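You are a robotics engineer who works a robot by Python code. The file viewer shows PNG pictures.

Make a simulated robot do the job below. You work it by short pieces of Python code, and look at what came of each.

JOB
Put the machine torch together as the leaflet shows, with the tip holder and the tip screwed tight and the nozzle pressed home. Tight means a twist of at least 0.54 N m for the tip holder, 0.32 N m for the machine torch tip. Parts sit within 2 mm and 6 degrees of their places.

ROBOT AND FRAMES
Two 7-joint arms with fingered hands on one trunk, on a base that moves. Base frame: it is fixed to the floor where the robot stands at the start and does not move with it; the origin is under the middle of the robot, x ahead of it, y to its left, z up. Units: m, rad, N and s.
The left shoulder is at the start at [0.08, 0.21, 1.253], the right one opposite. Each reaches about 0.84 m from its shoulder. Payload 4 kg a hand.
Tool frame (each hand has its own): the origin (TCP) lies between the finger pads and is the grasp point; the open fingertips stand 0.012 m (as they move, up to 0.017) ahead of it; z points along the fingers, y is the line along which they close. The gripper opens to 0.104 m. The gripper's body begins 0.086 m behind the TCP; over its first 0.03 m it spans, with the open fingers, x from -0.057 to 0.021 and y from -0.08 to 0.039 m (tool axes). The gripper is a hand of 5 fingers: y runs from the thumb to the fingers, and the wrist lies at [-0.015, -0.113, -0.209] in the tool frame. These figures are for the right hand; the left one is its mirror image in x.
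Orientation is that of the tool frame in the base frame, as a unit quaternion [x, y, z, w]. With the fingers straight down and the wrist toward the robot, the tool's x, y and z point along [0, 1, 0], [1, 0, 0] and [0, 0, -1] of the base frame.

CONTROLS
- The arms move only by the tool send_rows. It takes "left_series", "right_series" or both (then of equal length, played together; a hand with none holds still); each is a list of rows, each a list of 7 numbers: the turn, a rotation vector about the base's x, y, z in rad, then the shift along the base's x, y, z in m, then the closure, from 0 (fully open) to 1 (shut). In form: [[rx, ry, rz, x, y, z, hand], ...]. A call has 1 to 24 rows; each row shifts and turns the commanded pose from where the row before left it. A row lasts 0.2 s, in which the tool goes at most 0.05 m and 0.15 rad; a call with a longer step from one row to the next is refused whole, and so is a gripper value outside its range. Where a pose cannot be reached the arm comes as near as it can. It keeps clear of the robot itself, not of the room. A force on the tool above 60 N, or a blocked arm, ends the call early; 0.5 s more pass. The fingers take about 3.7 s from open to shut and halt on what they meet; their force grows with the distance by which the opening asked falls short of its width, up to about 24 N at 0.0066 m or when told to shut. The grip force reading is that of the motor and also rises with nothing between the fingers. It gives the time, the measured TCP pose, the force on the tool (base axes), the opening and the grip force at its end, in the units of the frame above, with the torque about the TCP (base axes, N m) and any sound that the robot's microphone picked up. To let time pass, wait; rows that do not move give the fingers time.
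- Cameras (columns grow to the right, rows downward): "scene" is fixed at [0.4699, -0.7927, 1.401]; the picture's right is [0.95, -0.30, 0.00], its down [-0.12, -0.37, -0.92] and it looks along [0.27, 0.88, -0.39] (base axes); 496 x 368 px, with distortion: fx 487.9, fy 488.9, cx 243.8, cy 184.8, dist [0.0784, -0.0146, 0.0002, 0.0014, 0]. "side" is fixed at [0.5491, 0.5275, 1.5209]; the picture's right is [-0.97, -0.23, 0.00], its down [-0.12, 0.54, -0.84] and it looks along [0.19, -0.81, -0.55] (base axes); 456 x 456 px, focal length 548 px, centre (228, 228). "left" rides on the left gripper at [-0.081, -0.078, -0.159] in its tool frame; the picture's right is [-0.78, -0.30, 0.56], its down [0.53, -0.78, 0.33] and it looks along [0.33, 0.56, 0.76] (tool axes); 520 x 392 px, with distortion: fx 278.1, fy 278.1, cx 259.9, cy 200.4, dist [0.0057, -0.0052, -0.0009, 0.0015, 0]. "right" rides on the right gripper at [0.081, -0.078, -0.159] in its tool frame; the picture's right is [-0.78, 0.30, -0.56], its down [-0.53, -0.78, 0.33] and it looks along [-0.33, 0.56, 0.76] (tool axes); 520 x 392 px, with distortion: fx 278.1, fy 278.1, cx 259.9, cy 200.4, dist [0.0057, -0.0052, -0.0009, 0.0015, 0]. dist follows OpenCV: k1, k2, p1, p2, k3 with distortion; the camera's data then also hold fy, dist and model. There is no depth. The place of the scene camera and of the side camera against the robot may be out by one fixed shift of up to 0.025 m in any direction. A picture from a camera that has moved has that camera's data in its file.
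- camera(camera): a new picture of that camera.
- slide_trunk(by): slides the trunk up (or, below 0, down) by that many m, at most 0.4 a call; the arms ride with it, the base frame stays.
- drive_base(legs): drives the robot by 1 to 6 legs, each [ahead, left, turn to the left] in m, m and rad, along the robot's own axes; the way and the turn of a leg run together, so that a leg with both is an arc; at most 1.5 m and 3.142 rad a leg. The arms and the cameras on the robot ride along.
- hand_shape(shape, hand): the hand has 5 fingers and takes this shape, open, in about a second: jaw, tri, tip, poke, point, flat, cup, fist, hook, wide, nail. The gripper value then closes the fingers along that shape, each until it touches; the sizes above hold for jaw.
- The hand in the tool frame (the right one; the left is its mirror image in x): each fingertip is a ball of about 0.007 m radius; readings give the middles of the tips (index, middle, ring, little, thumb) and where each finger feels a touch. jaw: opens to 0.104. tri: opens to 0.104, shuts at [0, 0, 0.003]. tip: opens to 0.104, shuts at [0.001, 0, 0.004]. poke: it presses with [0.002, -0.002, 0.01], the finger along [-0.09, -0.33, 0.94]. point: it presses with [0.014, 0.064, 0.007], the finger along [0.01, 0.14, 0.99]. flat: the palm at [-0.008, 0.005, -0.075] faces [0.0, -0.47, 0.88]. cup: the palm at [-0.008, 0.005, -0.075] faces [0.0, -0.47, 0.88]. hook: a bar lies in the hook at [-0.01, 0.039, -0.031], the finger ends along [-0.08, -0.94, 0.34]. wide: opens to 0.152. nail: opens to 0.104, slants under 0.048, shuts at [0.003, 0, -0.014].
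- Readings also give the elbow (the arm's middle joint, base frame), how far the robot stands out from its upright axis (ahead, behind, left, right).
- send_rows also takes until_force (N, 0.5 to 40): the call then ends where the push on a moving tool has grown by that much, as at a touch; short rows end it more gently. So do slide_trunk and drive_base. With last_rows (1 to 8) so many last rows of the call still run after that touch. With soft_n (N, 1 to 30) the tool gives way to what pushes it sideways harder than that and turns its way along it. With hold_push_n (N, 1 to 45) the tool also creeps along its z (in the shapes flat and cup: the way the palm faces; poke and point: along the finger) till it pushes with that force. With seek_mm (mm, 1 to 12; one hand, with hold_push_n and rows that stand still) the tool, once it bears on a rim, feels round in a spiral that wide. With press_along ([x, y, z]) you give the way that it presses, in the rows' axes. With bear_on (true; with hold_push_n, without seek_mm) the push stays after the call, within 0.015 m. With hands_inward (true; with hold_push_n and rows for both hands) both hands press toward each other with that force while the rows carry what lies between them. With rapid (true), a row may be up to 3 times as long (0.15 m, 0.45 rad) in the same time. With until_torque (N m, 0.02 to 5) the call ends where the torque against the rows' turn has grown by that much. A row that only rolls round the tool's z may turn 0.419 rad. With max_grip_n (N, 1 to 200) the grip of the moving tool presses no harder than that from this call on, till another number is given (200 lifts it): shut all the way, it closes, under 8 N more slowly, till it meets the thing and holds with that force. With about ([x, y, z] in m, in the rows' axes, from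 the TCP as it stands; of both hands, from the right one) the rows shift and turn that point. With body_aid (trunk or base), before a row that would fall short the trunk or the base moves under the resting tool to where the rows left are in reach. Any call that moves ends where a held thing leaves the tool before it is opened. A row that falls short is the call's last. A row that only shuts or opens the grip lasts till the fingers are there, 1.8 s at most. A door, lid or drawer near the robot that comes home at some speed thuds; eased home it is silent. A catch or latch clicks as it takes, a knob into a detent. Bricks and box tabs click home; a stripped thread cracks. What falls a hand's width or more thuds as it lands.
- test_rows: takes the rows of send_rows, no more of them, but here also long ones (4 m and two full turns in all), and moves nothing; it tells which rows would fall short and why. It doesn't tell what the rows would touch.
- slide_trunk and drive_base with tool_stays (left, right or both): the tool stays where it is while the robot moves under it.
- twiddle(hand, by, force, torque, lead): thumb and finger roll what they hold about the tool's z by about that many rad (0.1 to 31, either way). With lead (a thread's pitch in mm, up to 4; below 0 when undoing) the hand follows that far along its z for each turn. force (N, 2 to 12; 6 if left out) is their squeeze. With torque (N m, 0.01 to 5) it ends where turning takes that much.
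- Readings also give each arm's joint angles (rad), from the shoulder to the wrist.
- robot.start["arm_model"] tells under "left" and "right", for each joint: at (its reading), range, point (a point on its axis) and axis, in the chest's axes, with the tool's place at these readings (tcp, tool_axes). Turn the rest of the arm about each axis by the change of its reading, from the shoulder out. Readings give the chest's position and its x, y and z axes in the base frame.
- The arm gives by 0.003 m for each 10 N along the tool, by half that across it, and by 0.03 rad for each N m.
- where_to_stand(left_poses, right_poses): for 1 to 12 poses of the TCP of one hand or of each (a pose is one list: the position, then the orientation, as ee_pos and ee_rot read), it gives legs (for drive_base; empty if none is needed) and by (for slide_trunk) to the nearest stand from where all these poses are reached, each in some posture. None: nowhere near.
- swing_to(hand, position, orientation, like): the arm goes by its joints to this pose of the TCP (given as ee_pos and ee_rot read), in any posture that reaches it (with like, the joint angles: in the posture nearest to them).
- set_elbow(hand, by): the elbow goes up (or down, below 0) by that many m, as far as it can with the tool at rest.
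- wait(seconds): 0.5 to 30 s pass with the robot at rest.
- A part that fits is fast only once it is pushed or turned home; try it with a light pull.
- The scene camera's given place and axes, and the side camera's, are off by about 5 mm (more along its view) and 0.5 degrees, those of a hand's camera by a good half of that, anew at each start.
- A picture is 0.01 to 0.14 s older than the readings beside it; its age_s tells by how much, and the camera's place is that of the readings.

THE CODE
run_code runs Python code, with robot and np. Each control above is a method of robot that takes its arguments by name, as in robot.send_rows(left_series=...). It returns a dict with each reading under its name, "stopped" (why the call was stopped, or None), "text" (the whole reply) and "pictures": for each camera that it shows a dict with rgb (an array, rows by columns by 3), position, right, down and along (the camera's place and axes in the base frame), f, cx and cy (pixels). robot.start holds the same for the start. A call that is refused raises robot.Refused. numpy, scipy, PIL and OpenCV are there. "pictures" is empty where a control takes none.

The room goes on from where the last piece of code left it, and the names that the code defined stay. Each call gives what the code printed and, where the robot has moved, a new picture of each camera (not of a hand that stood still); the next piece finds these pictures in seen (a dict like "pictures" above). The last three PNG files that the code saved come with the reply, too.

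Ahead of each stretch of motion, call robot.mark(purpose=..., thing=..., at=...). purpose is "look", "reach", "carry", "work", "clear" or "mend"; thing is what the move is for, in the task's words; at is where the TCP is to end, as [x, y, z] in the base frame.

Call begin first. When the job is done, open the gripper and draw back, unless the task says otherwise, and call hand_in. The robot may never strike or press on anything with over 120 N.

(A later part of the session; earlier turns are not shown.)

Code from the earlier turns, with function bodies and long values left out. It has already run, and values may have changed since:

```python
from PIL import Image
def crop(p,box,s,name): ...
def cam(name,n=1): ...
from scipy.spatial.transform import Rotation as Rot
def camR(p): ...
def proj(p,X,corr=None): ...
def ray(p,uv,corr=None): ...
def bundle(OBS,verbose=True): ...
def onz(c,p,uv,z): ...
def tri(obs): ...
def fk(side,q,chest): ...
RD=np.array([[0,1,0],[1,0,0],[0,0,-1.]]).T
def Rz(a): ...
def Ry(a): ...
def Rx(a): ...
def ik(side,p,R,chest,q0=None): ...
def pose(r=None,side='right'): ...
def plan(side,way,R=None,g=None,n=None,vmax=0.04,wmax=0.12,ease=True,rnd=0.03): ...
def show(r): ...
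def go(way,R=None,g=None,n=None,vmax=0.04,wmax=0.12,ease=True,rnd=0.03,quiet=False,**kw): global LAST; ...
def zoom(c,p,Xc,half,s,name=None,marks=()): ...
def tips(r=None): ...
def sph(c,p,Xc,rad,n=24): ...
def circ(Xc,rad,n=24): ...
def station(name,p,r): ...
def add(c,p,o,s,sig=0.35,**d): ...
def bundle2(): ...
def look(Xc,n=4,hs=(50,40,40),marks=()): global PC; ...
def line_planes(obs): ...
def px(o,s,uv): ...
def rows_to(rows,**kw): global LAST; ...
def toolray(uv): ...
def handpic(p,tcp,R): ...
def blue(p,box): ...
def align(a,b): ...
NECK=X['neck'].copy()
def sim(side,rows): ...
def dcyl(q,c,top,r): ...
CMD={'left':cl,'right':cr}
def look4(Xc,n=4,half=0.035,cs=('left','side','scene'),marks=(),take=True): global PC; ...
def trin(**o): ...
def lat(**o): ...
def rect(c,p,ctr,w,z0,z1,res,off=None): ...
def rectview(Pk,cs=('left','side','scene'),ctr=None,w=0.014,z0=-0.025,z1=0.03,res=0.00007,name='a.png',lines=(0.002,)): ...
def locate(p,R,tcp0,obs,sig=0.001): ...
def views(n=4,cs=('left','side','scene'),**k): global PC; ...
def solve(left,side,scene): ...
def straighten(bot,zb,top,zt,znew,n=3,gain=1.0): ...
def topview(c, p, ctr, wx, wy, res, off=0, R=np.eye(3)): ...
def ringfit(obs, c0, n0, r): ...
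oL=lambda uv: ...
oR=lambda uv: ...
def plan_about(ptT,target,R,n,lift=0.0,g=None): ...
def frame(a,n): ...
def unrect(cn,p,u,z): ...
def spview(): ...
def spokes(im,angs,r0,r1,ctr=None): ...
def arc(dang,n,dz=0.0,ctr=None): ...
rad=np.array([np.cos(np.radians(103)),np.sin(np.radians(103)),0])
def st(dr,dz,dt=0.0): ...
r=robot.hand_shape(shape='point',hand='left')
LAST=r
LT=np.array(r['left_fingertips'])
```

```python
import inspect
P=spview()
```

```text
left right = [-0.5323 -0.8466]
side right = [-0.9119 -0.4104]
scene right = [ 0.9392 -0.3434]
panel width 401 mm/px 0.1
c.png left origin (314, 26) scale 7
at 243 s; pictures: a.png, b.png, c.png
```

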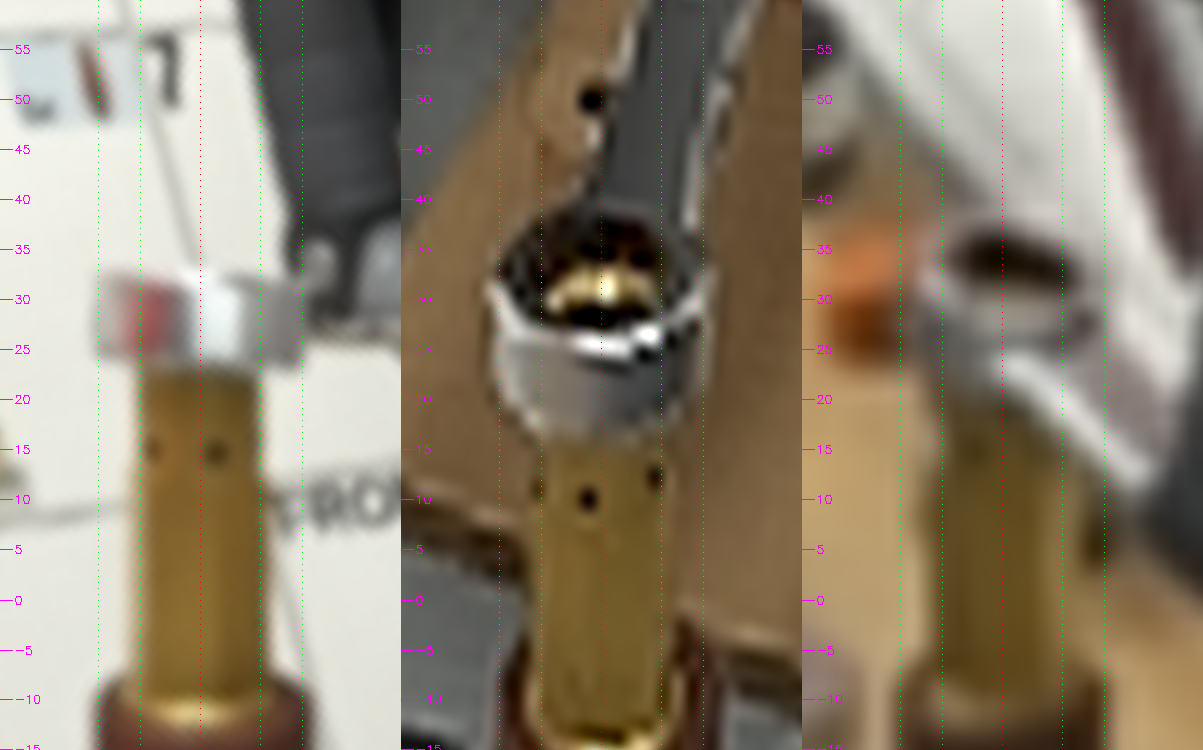

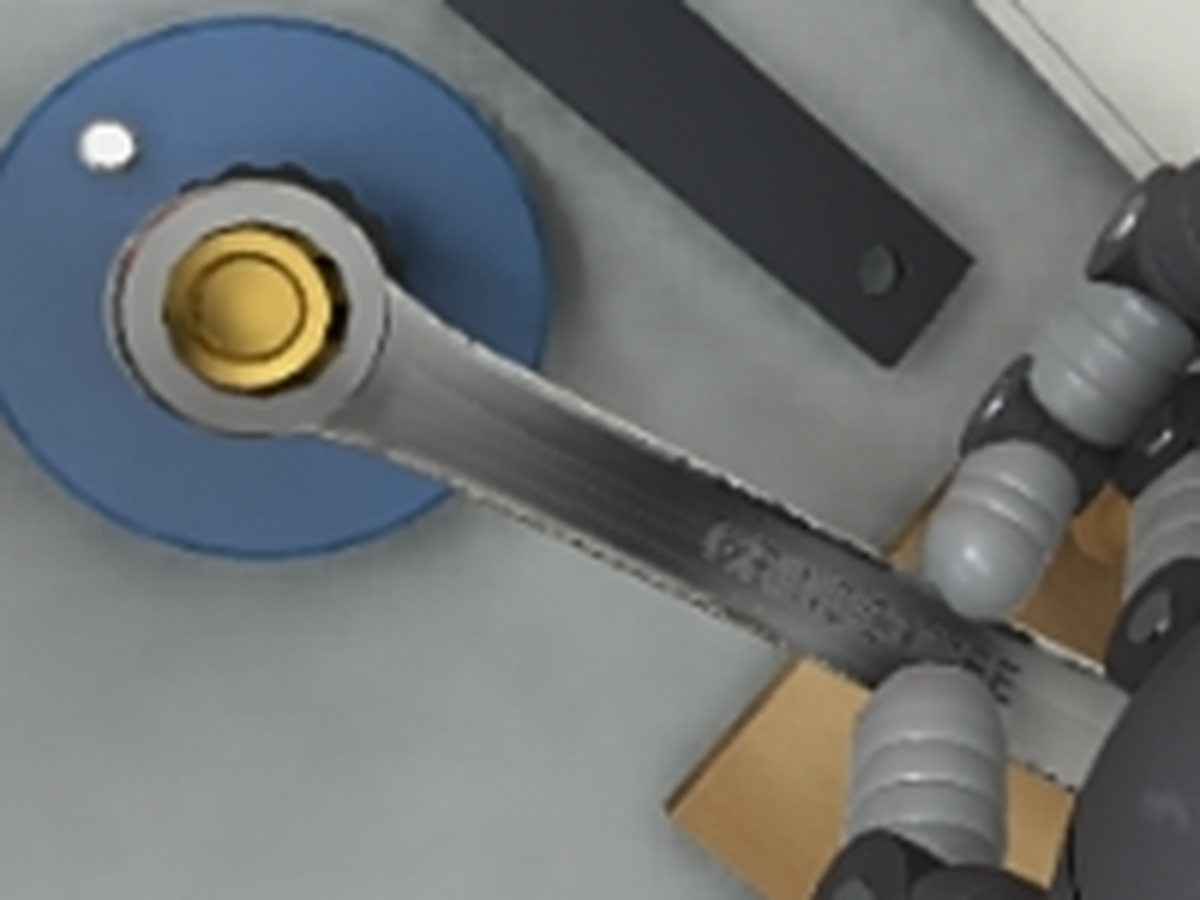

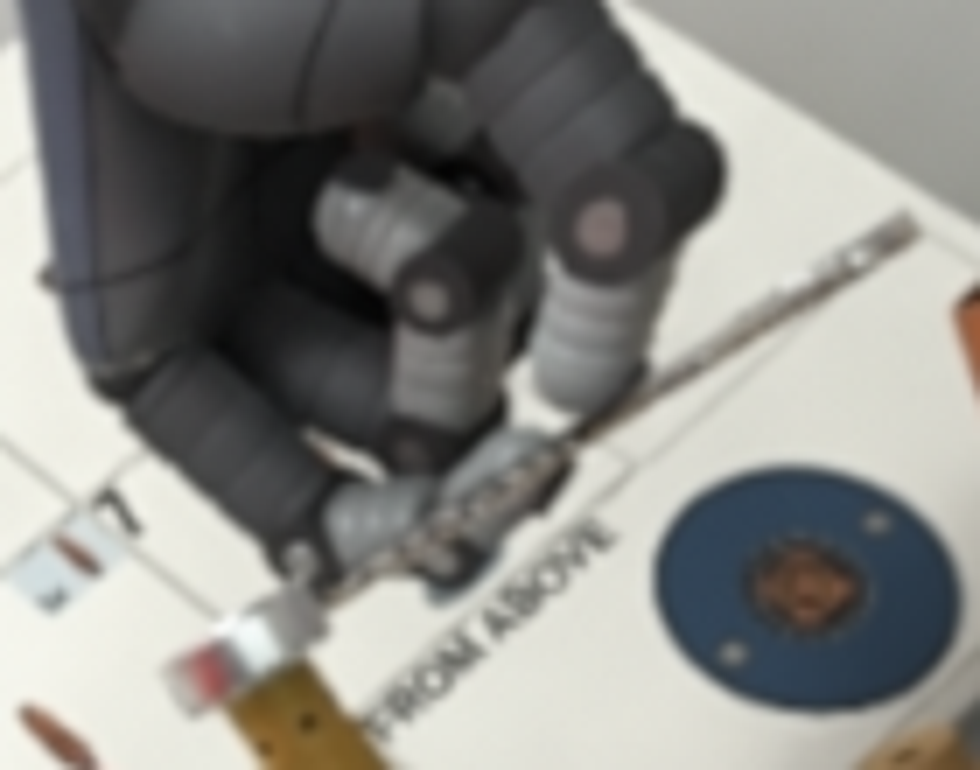

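```python
for c,nm in zip(('left','side','scene'),('a.png','b.png','c.png')):
    Image.fromarray(P[c]['rgb']).resize((P[c]['rgb'].shape[1]*2,P[c]['rgb'].shape[0]*2),Image.BICUBIC).save(nm)
print(LAST['text'])
```

```text
t: 243.0
left_ee_pos: [0.7111, 0.1778, 1.0158]
left_ee_rot: [0.807, 0.482, 0.175, 0.292]
left_ft_force: [-1.2, 0.0, -1.2]
left_torque: [0.01, 0.01, 0.0]
left_finger_gap: 0.0
left_finger_force: 0.0
left_shape: point
left_fingertips: [[-0.0141, 0.0671, -0.0016], [0.0093, -0.007, -0.0555], [0.0252, -0.0099, -0.0591], [0.0377, -0.0099, -0.0607], [-0.0189, 0.0336, -0.0267]]
left_joint angles: [-0.375, -0.117, 0.293, 1.845, 0.84, -0.559, -0.82]
left_elbow: [0.2279, 0.3209, 1.038]
right_ee_pos: [0.7874, -0.0459, 1.0145]
right_ee_rot: [0.63, 0.741, -0.175, -0.151]
right_ft_force: [0.6, -0.7, -1.8]
right_torque: [0.01, 0.0, 0.0]
right_finger_gap: 0.006
right_finger_force: 7.0
right_shape: nail
right_fingertips: [[0.0044, 0.009, -0.0136], [-0.0088, -0.0023, -0.0594], [-0.0253, -0.0049, -0.0644], [-0.0369, -0.0061, -0.0706], [0.003, -0.0129, -0.0152]]
right_touch: [[0.0036, 0.0042, -0.0109], -, -, -, [0.002, -0.008, -0.007]]
right_joint angles: [0.34, 1.665, -2.089, 1.005, 1.869, -1.03, 0.443]
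right_elbow: [0.559, -0.2268, 1.3711]
trunk travel left (down, up): [-0.708, 0.132]
robot x, y, heading: [0.1998, 0.1027, -0.0]
stands out: [0.665, 0.27, 0.293, 0.402]
chest position: [0.2051, 0.0996, 1.3326]
chest axes: [[1.0, 0.001, -0.0027], [-0.001, 1.0, 0.0003], [0.0027, -0.0003, 1.0]]
at 243 s; pictures: a.png, b.png, c.png
```

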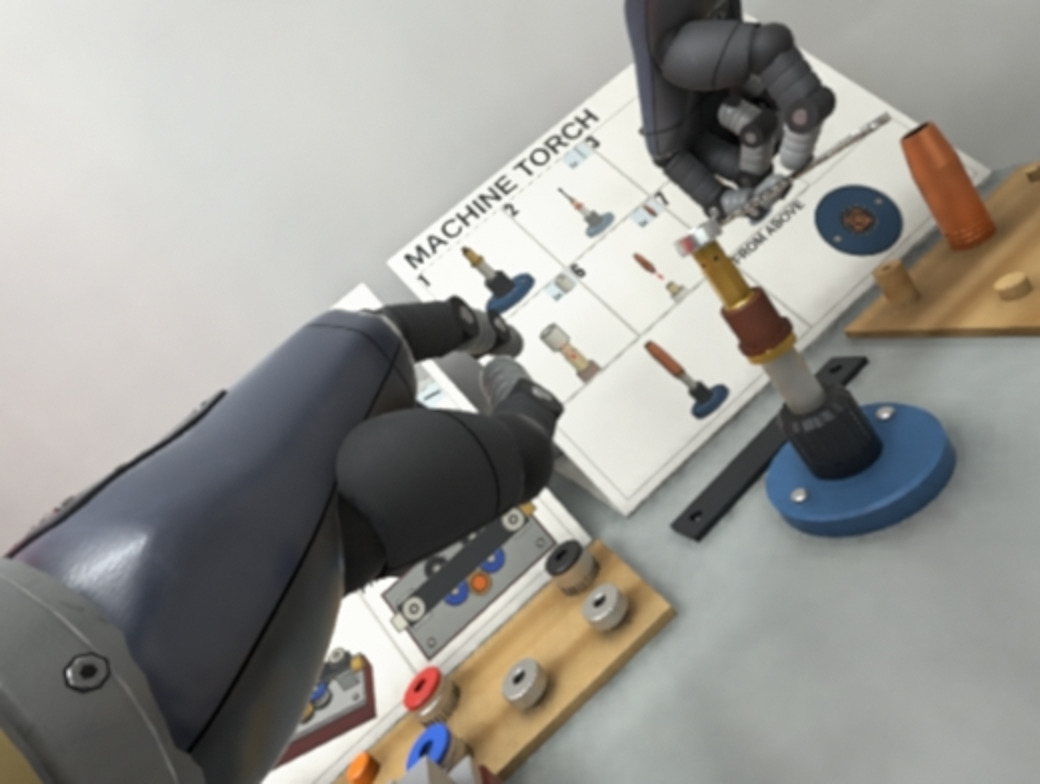

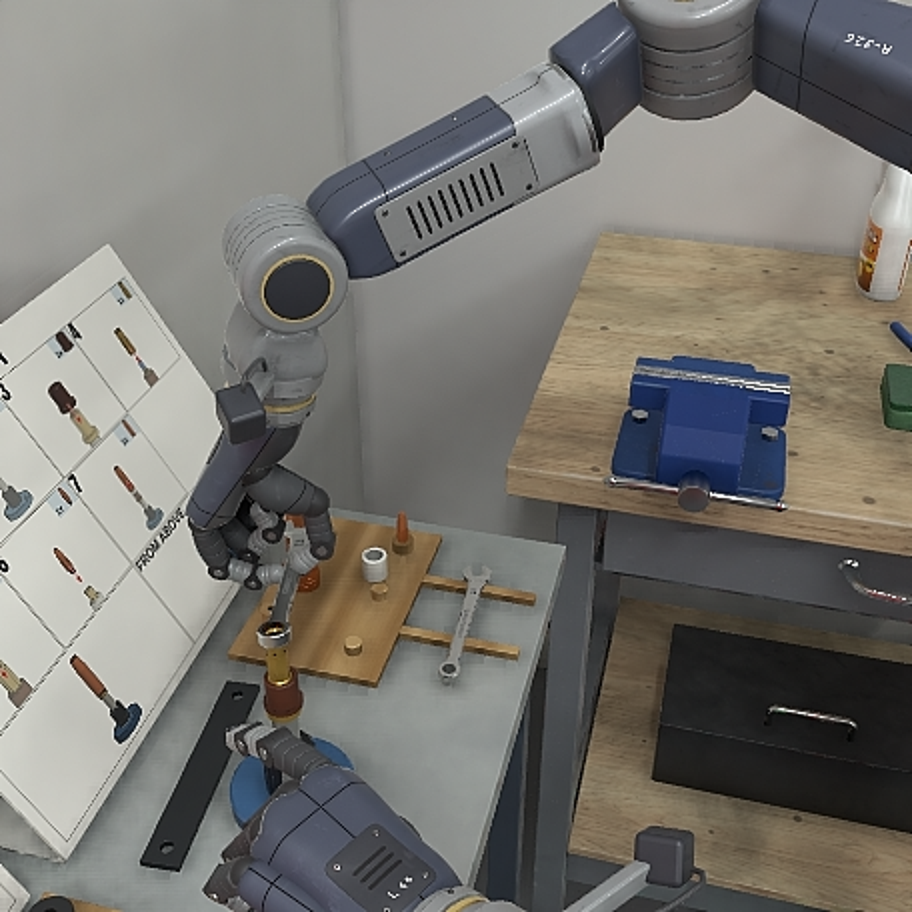

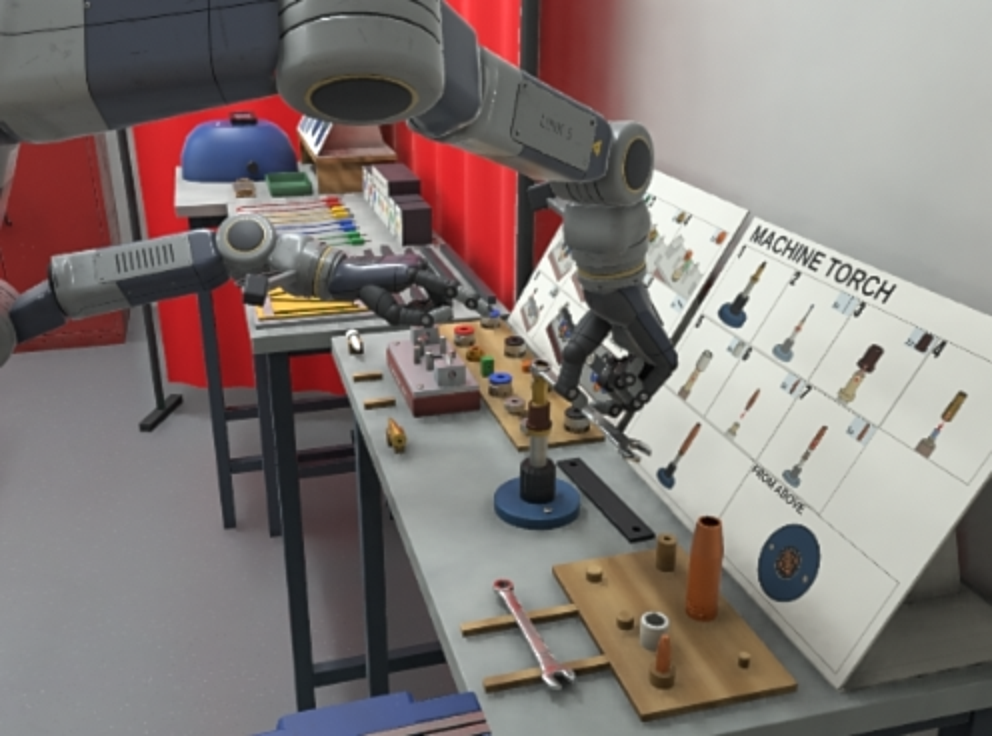

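```python
RP=Rz(-0.25)@Ry(np.radians(-35))@RD
LI=np.array([-0.0141,0.0671,-0.0016])
ball=NECK-0.024*rad+[0,0,0.040]
tgt=ball-RP@LI; print(tgt)
rows,c=plan('left',[tgt+[0,0.004,0.02],tgt],RP,0.0,n=12,rnd=0.012)
for p,R in sim('left',np.array(rows)):
    b=p+R@LI; th=p+R@np.array([-0.0189,0.0336,-0.0267])
    print(np.round((b-NECK)*1000,1),np.round((th-NECK)*1000,1))
print(robot.test_rows(left_series=rows)['text'])
```

```text
[0.7283 0.0364 1.0075]
[-23.2 106.6  52.6] [-62.2 122.3  50.4]
[-21.4  98.6  53.1] [-60.7 113.7  51.1]
[-18.7  86.6  53.9] [-58.3 100.9  52.1]
[-15.4  71.5  54.8] [-55.4  84.8  53.5]
[-11.7  54.5  55.9] [-52.1  66.6  55. ]
[-7.8 36.4 57. ] [-48.5  47.3  56.5]
[-3.9 18.4 58.1] [-45.   28.   58.1]
[-0.3  1.5 59.2] [-41.6   9.9  59.6]
[  2.8 -13.4  59.7] [-38.7  -6.1  60.5]
[  4.6 -21.8  51.7] [-37.  -15.4  52.8]
[  5.2 -23.   43.1] [-36.5 -17.1  44.4]
[  5.4 -23.4  40. ] [-36.3 -17.7  41.3]
every row is in reach
left fingertips at the last pose, as now bent (base frame): [[0.777, 0.009, 1.047], [0.695, 0.054, 1.049], [0.694, 0.07, 1.05], [0.696, 0.083, 1.052], [0.735, 0.015, 1.049]]
at 243 s; pictures: scene, side
```

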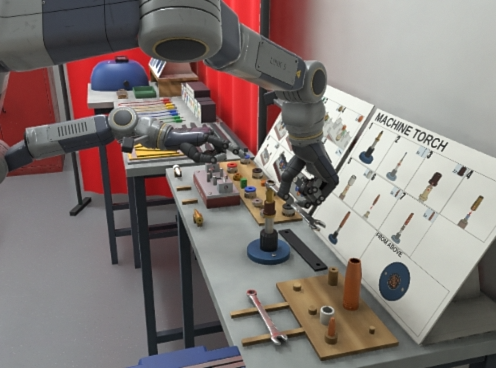

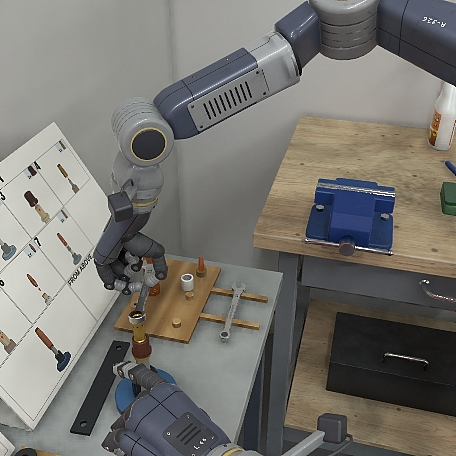

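```python
robot.mark(purpose='reach',thing='13 mm spanner',at=[float(v) for v in tgt])
r=robot.send_rows(left_series=rows); LAST=r; CMD['left']=c
def showb(r):
    print('t',r['t'],'stop',r['stopped'])
    for s in('left','right'):
        print('  ',s,np.array(r[s+'_ee_pos']),'cmd',CMD[s]['p'],'F',r[s+'_ft_force'],'T',r[s+'_torque'],'touch',r.get(s+'_touch'),'gap',r[s+'_finger_gap'])
    for l in r['text'].split('\n'):
        if 'mean' in l or 'sound' in l or 'heard' in l: print('  ',l)
showb(r)
P={k:cam(k,3) for k in('left','right','side','scene')}
crop(P['right'],(100,140,300,290),5,'a.png')
zoom('left',P['left'],NECK+[0.005,-0.03,0.025],(70,55),7,'b.png')
zoom('side',P['side'],NECK+[0.005,-0.03,0.025],(50,50),8,'c.png');
```

```text
t 245.8 stop None
   left [0.7289 0.034  1.0071] cmd [0.7283 0.0364 1.0075] F [0.3, 0.1, 0.5] T [0.01, 0.02, -0.04] touch None gap 0.0
   right [ 0.7874 -0.0461  1.0145] cmd [ 0.7874 -0.0464  1.0144] F [0.2, 0.6, -1.1] T [-0.02, 0.03, -0.01] touch [[0.0026, 0.0041, -0.0112], None, None, None, [0.0021, -0.008, -0.007]] gap 0.006
b.png left origin (202, 128) scale 7
c.png side origin (92, 253) scale 8
at 246 s; pictures: scene, left, side, a.png, b.png, c.png
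```

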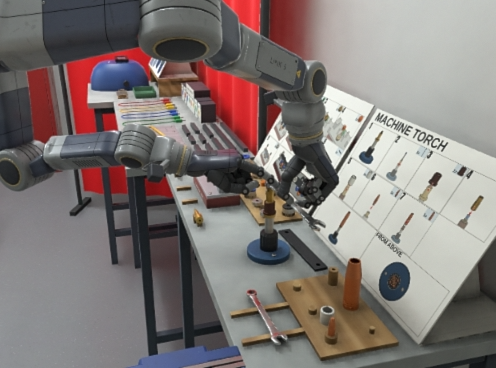

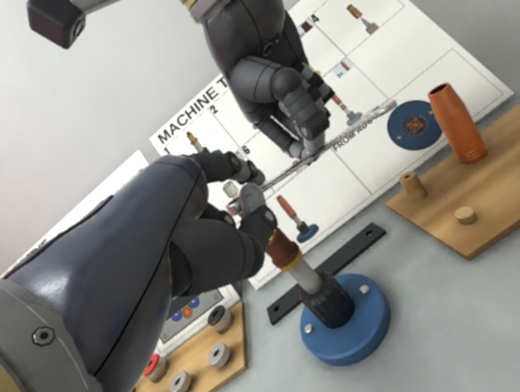

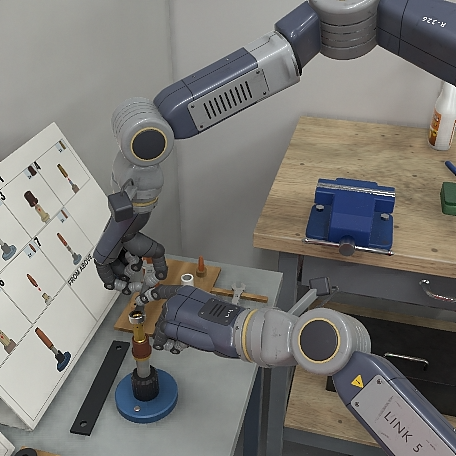

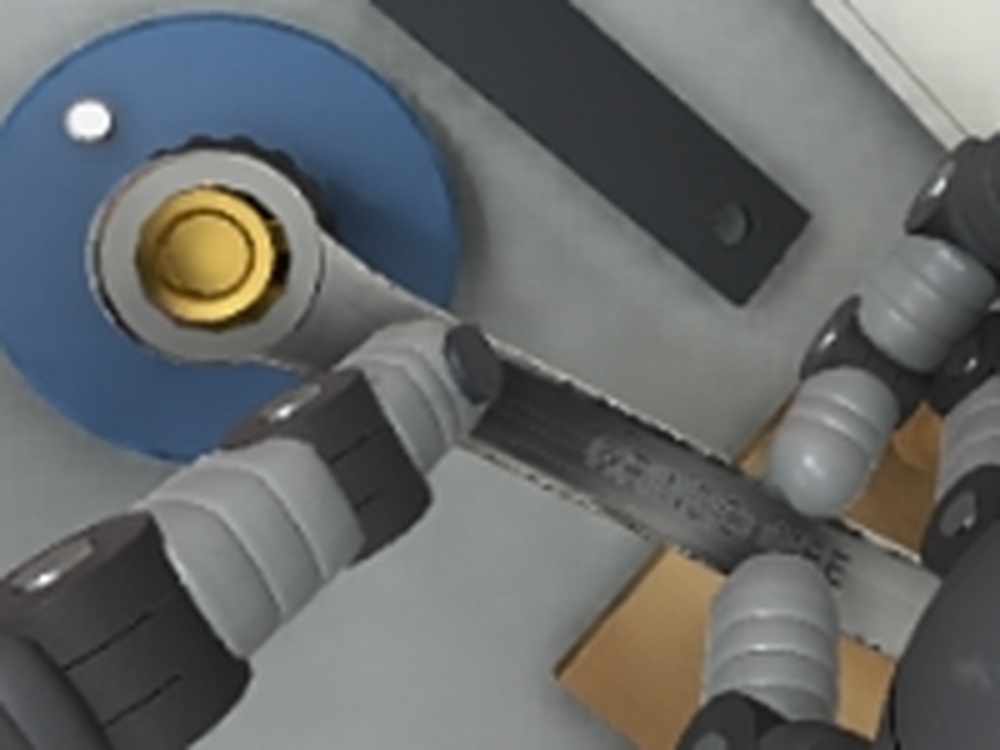

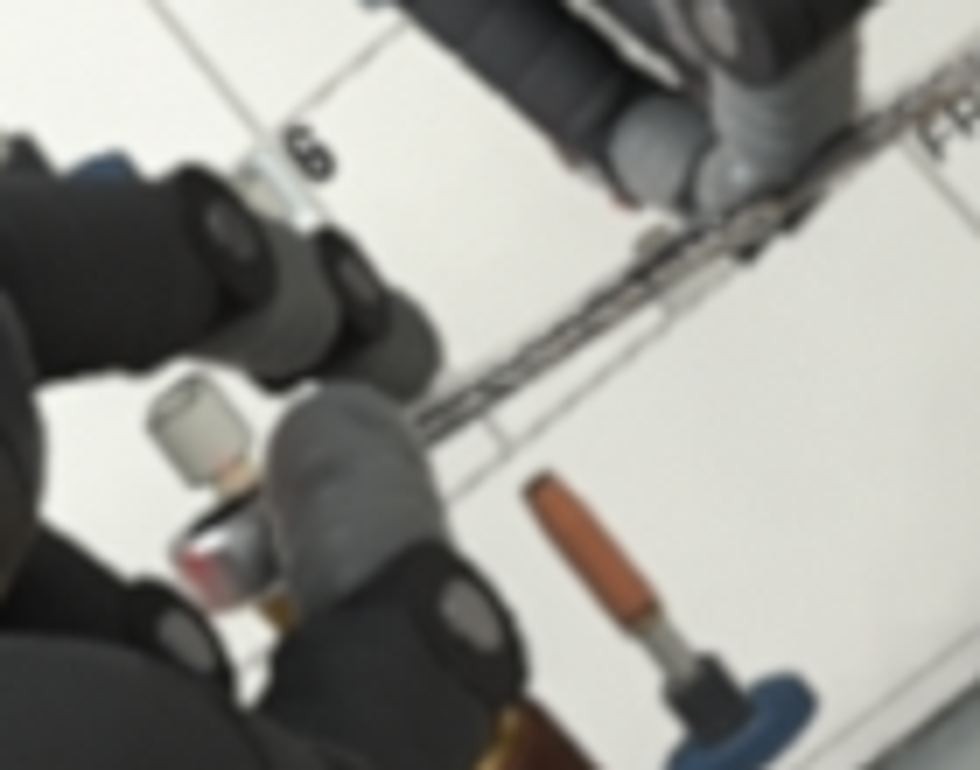

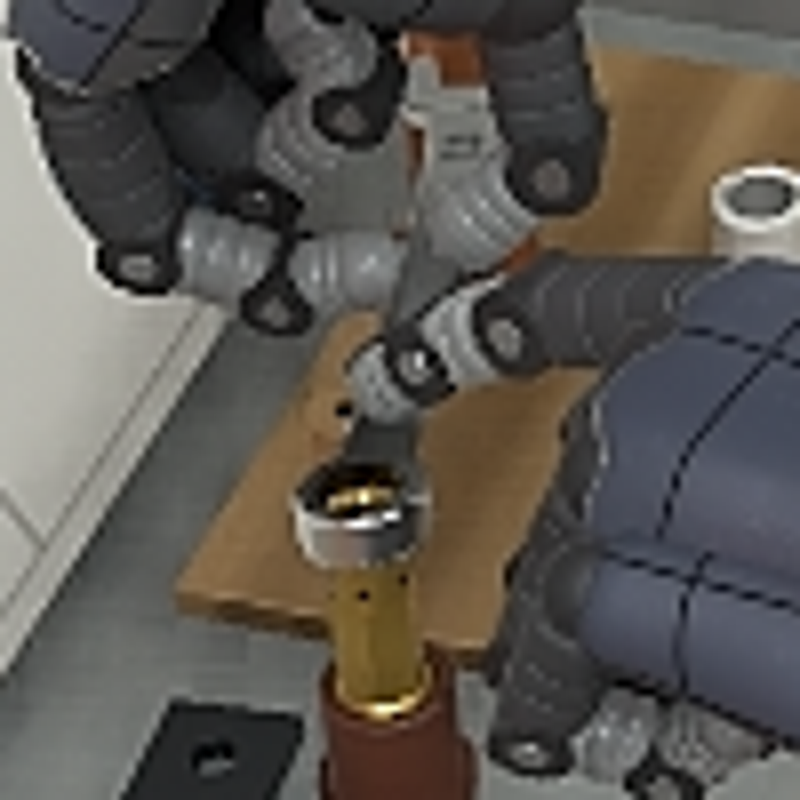

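```python
def both(lrows,rrows,**kw):
    global LAST
    f=lambda R:[[float(v) for v in x] for x in R]
    a={}
    if lrows is not None: a['left_series']=f(lrows)
    if rrows is not None: a['right_series']=f(rrows)
    r=robot.send_rows(**a,**kw); LAST=r
    for s,rows in(('left',lrows),('right',rrows)):
        if rows is None: continue
        c=CMD[s]; c['g']=rows[-1][6]
        if r['stopped']: c['p'],c['R']=pose(r,s)
        else:
            for x in rows:
                c['p']=c['p']+np.array(x[3:6]); c['R']=Rot.from_rotvec(x[:3]).as_matrix()@c['R']
    showb(r); return r
def v3():
    global P
    P={k:cam(k,3) for k in('left','right','side','scene')}
    rectview(P,cs=('side','scene'),z0=-0.02,z1=0.045,res=0.0001,w=0.028,lines=(0.006,0.0102))
    crop(P['right'],(100,140,300,290),5,'b.png')
    zoom('left',P['left'],NECK+[0.005,-0.05,0.015],(100,75),5,'c.png')
PIN=np.array([0.0025,-0.002,-0.009])
c=CMD['right']; pin=c['p']+c['R']@PIN; print((pin-NECK)*1000)
rr=plan_about(PIN,pin-0.0006*rad,Rot.from_rotvec(np.radians(-2.5)*rad).as_matrix()@c['R'],9)
lr=[[0,0,0,0,0,-d,0] for d in[.003,.002,.0015,.0015,.0015,.0015,.0015,.001,.001]]
robot.mark(purpose='work',thing='13 mm spanner',at=[float(v) for v in CMD['left']['p']+[0,0,-0.0145]])
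r=both(lr,rr,until_force=4)
v3()
```

```text
[ 17.4666 -76.3783  16.1312]
t 248.0 stop stopped in row 8 (left hand): the force on the tool changed by as much as was asked; the commanded pose now lies on the row's line, as far along as the tool got
   left [0.7292 0.0357 0.9986] cmd [0.7292 0.0357 0.9986] F [-0.5, -0.3, 4.0] T [-0.05, -0.13, -0.01] touch [[-0.0129, 0.061, 0.0037], None, None, None, None] gap 0.0
   right [ 0.7876 -0.0465  1.0141] cmd [ 0.7876 -0.0465  1.0141] F [-0.1, -0.7, -1.8] T [-0.01, 0.0, -0.03] touch [[0.0026, 0.0038, -0.011], None, None, None, [-0.0005, -0.0083, -0.0072]] gap 0.0061
side right = [-0.9119 -0.4104]
scene right = [ 0.9392 -0.3434]
panel width 561 mm/px 0.1
c.png left origin (191, 96) scale 5
at 248 s; pictures: scene, left, side, a.png, b.png, c.png
```

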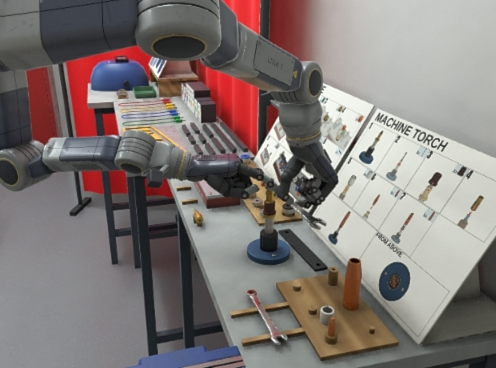

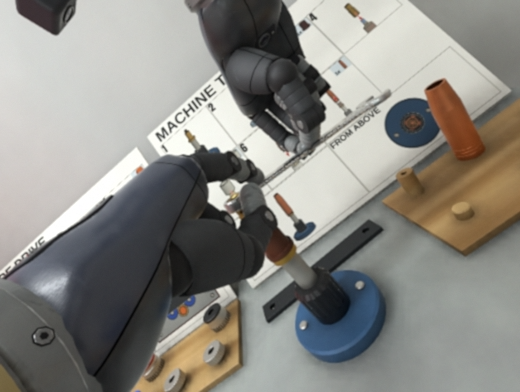

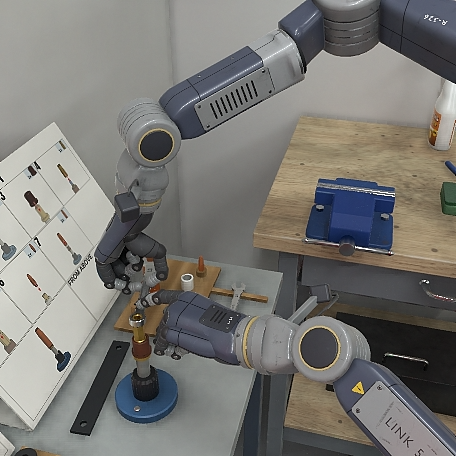

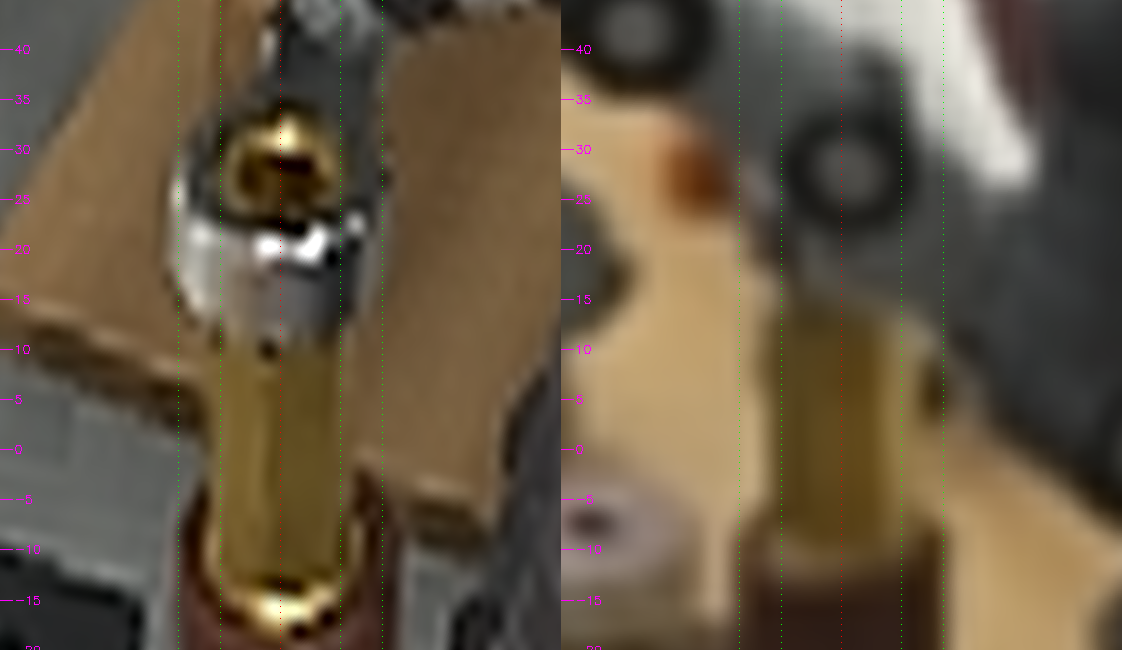

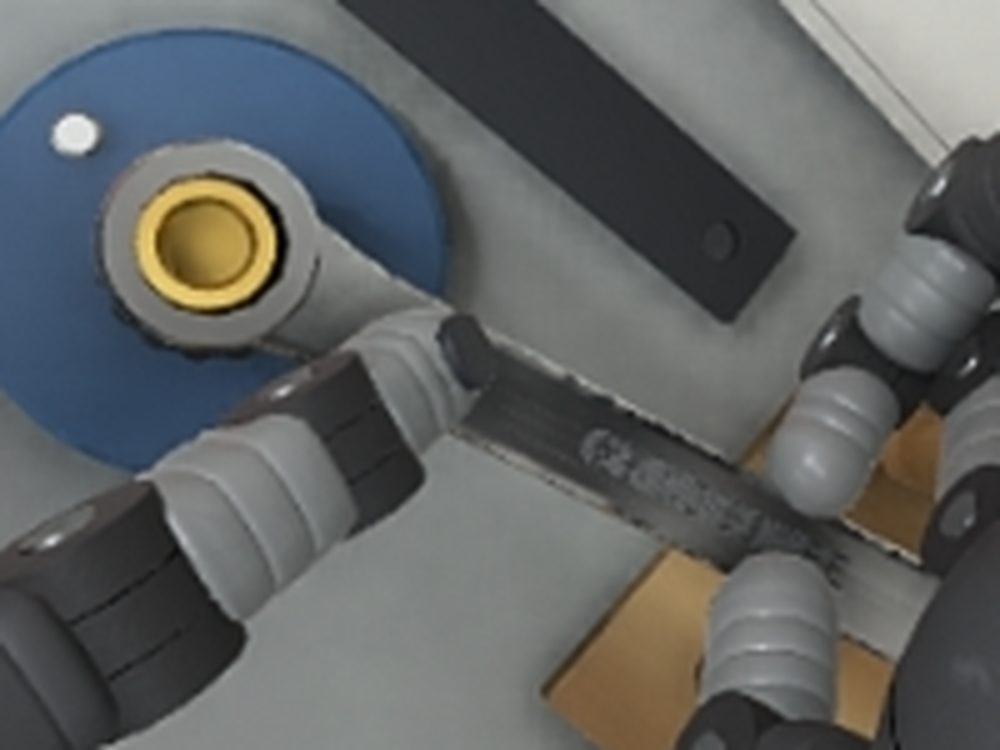

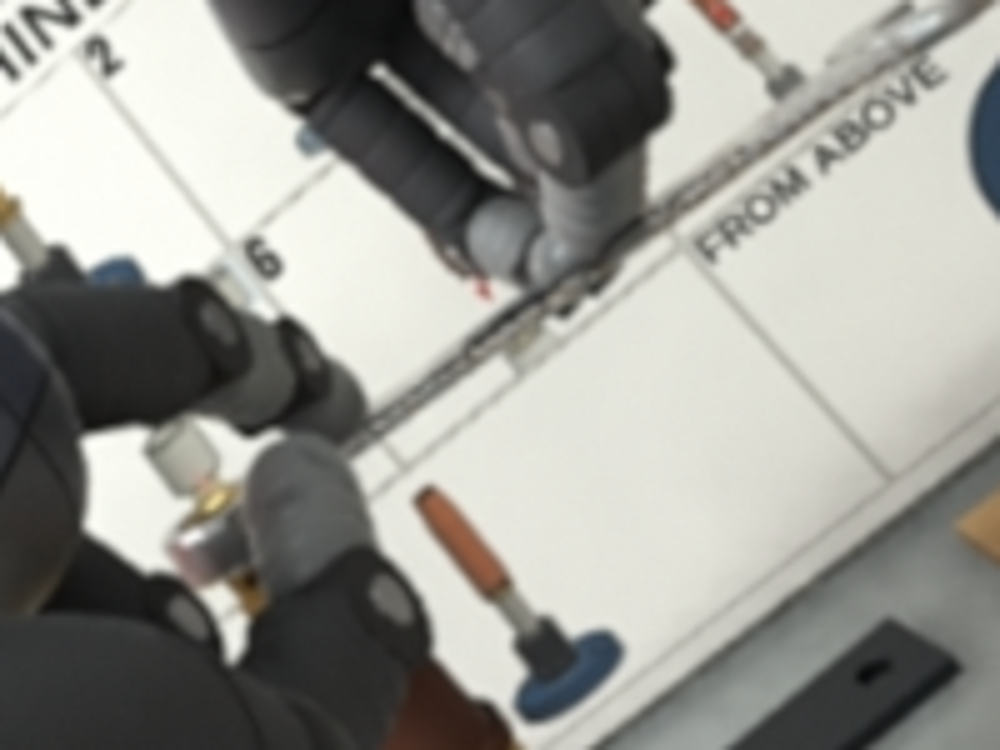

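```python
P={k:cam(k,10) for k in('left','right','side','scene')}
zoom('side',P['side'],NECK+[0.0,-0.0,0.022],(22,22),20,'a.png')
zoom('left',P['left'],NECK+[0.0,0.0,0.02],(30,25),18,'b.png')
zoom('left',P['left'],NECK-0.11*rad+[0.0,0.0,0.015],(65,45),9,'c.png');
print(P['left']['position'])
```

```text
a.png side origin (115, 298) scale 20
b.png left origin (211, 182) scale 18
c.png left origin (274, 78) scale 9
[ 0.5567 -0.0058  1.0847]
at 248 s; pictures: a.png, b.png, c.png
```

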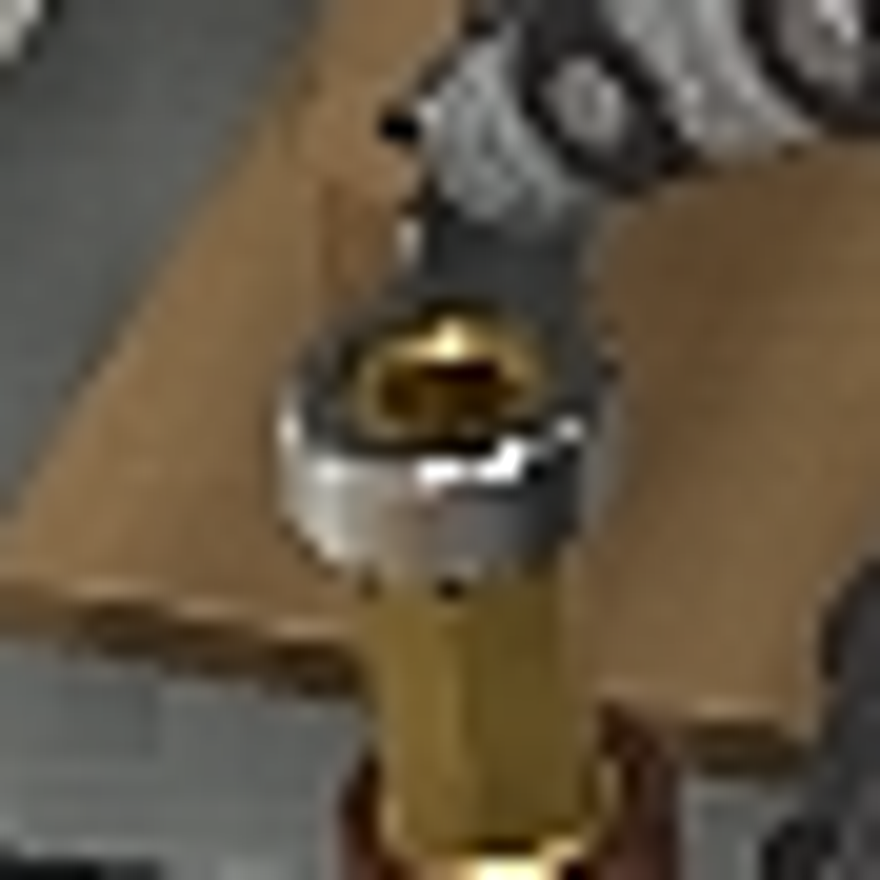

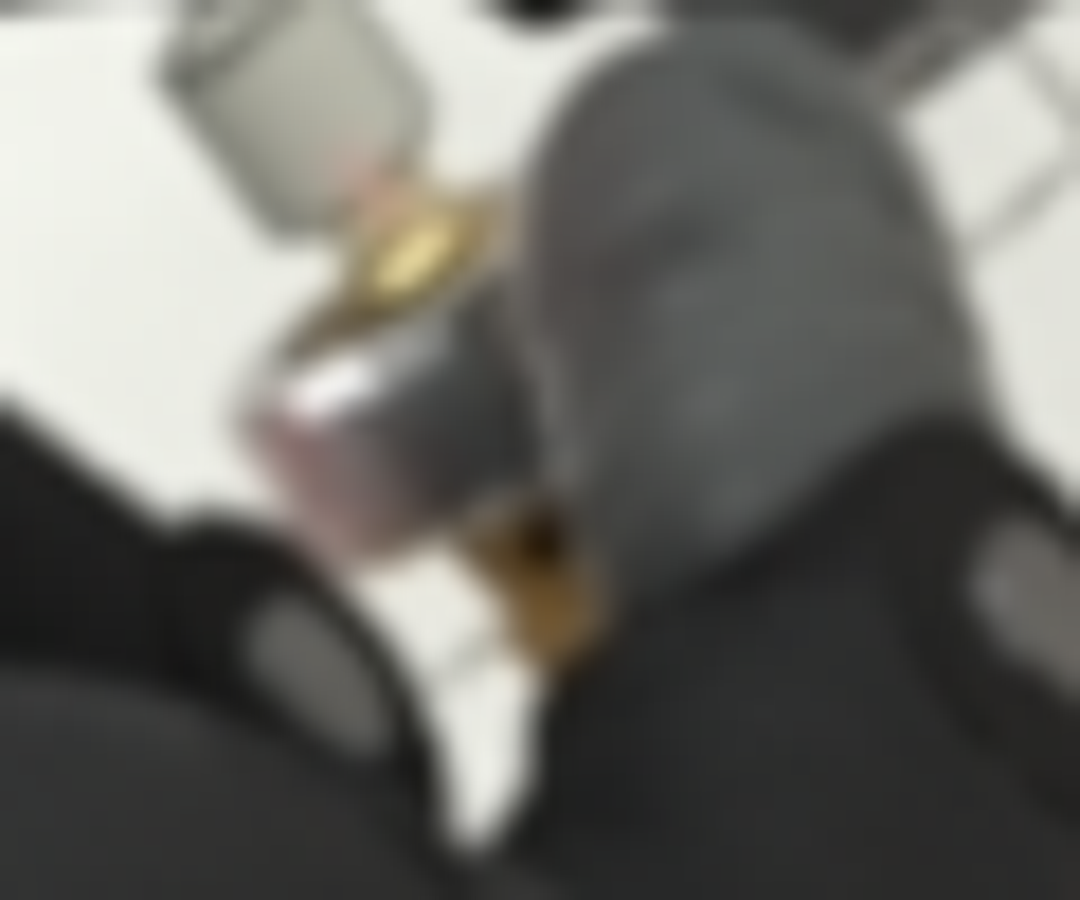

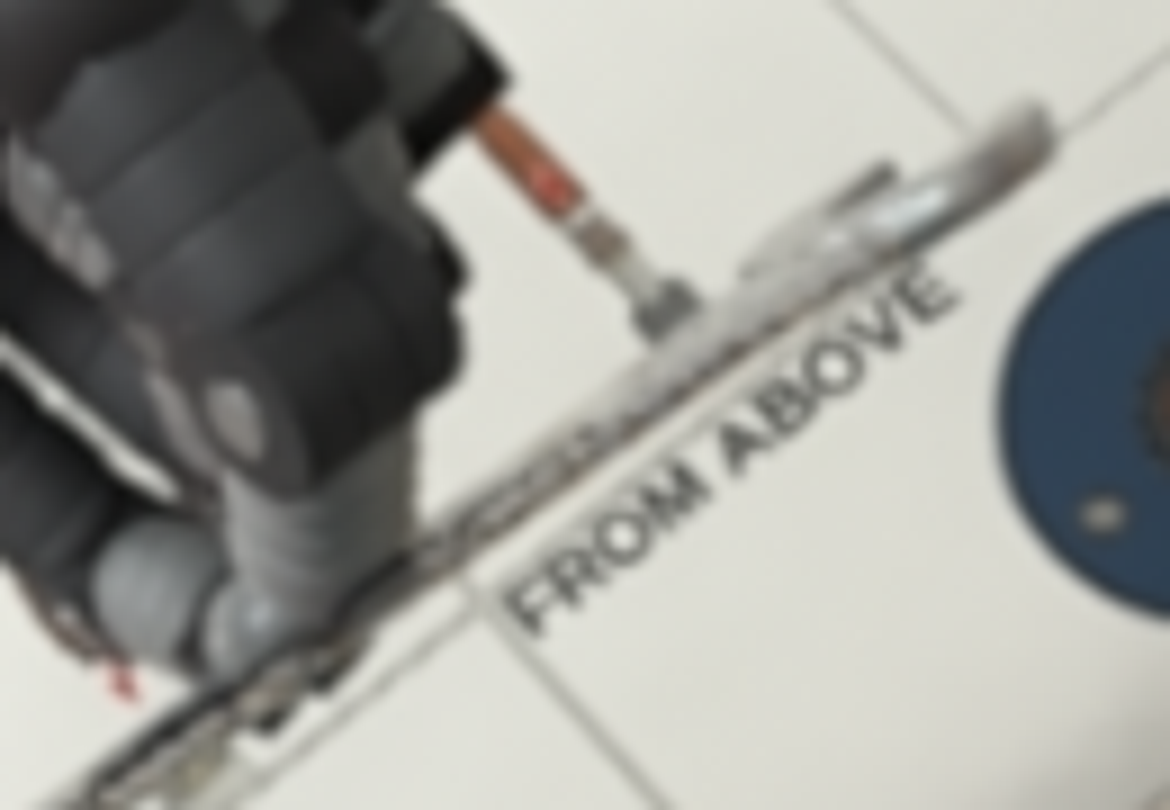

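```python
c=CMD['right']; pin=c['p']+c['R']@PIN; print((pin-NECK)*1000)
rr=plan_about(PIN,pin,Rot.from_rotvec(np.radians(-4.5)*rad).as_matrix()@c['R'],4)+[[0,0,0,0,0,0,1]]*5
lr=[[0,0,0,0,0,-d,0] for d in[0,0,.0005,.001,.0015,.0015,0,0,0]]
r=both(lr,rr,until_force=4)
v3()
```

```text
[ 17.3714 -76.4895  15.8528]
t 249.9 stop None
   left [0.7282 0.0348 0.9973] cmd [0.7292 0.0357 0.9941] F [-0.8, 0.1, 6.7] T [-0.16, -0.32, -0.02] touch [[-0.0129, 0.0614, 0.0029], None, None, None, None] gap 0.0
   right [ 0.7879 -0.0447  1.0141] cmd [ 0.7883 -0.0463  1.014 ] F [0.9, -1.5, -1.9] T [0.01, 0.03, -0.05] touch [[0.0029, 0.0047, -0.0114], None, None, None, [0.0004, -0.0081, -0.0073]] gap 0.0062
   left_mean force: [0.51, -0.39, 6.14]
   right_mean force: [0.31, -0.67, -1.5]
side right = [-0.9119 -0.4104]
scene right = [ 0.9392 -0.3434]
panel width 561 mm/px 0.1
c.png left origin (190, 95) scale 5
at 250 s; pictures: scene, right, side, a.png, b.png, c.png
```

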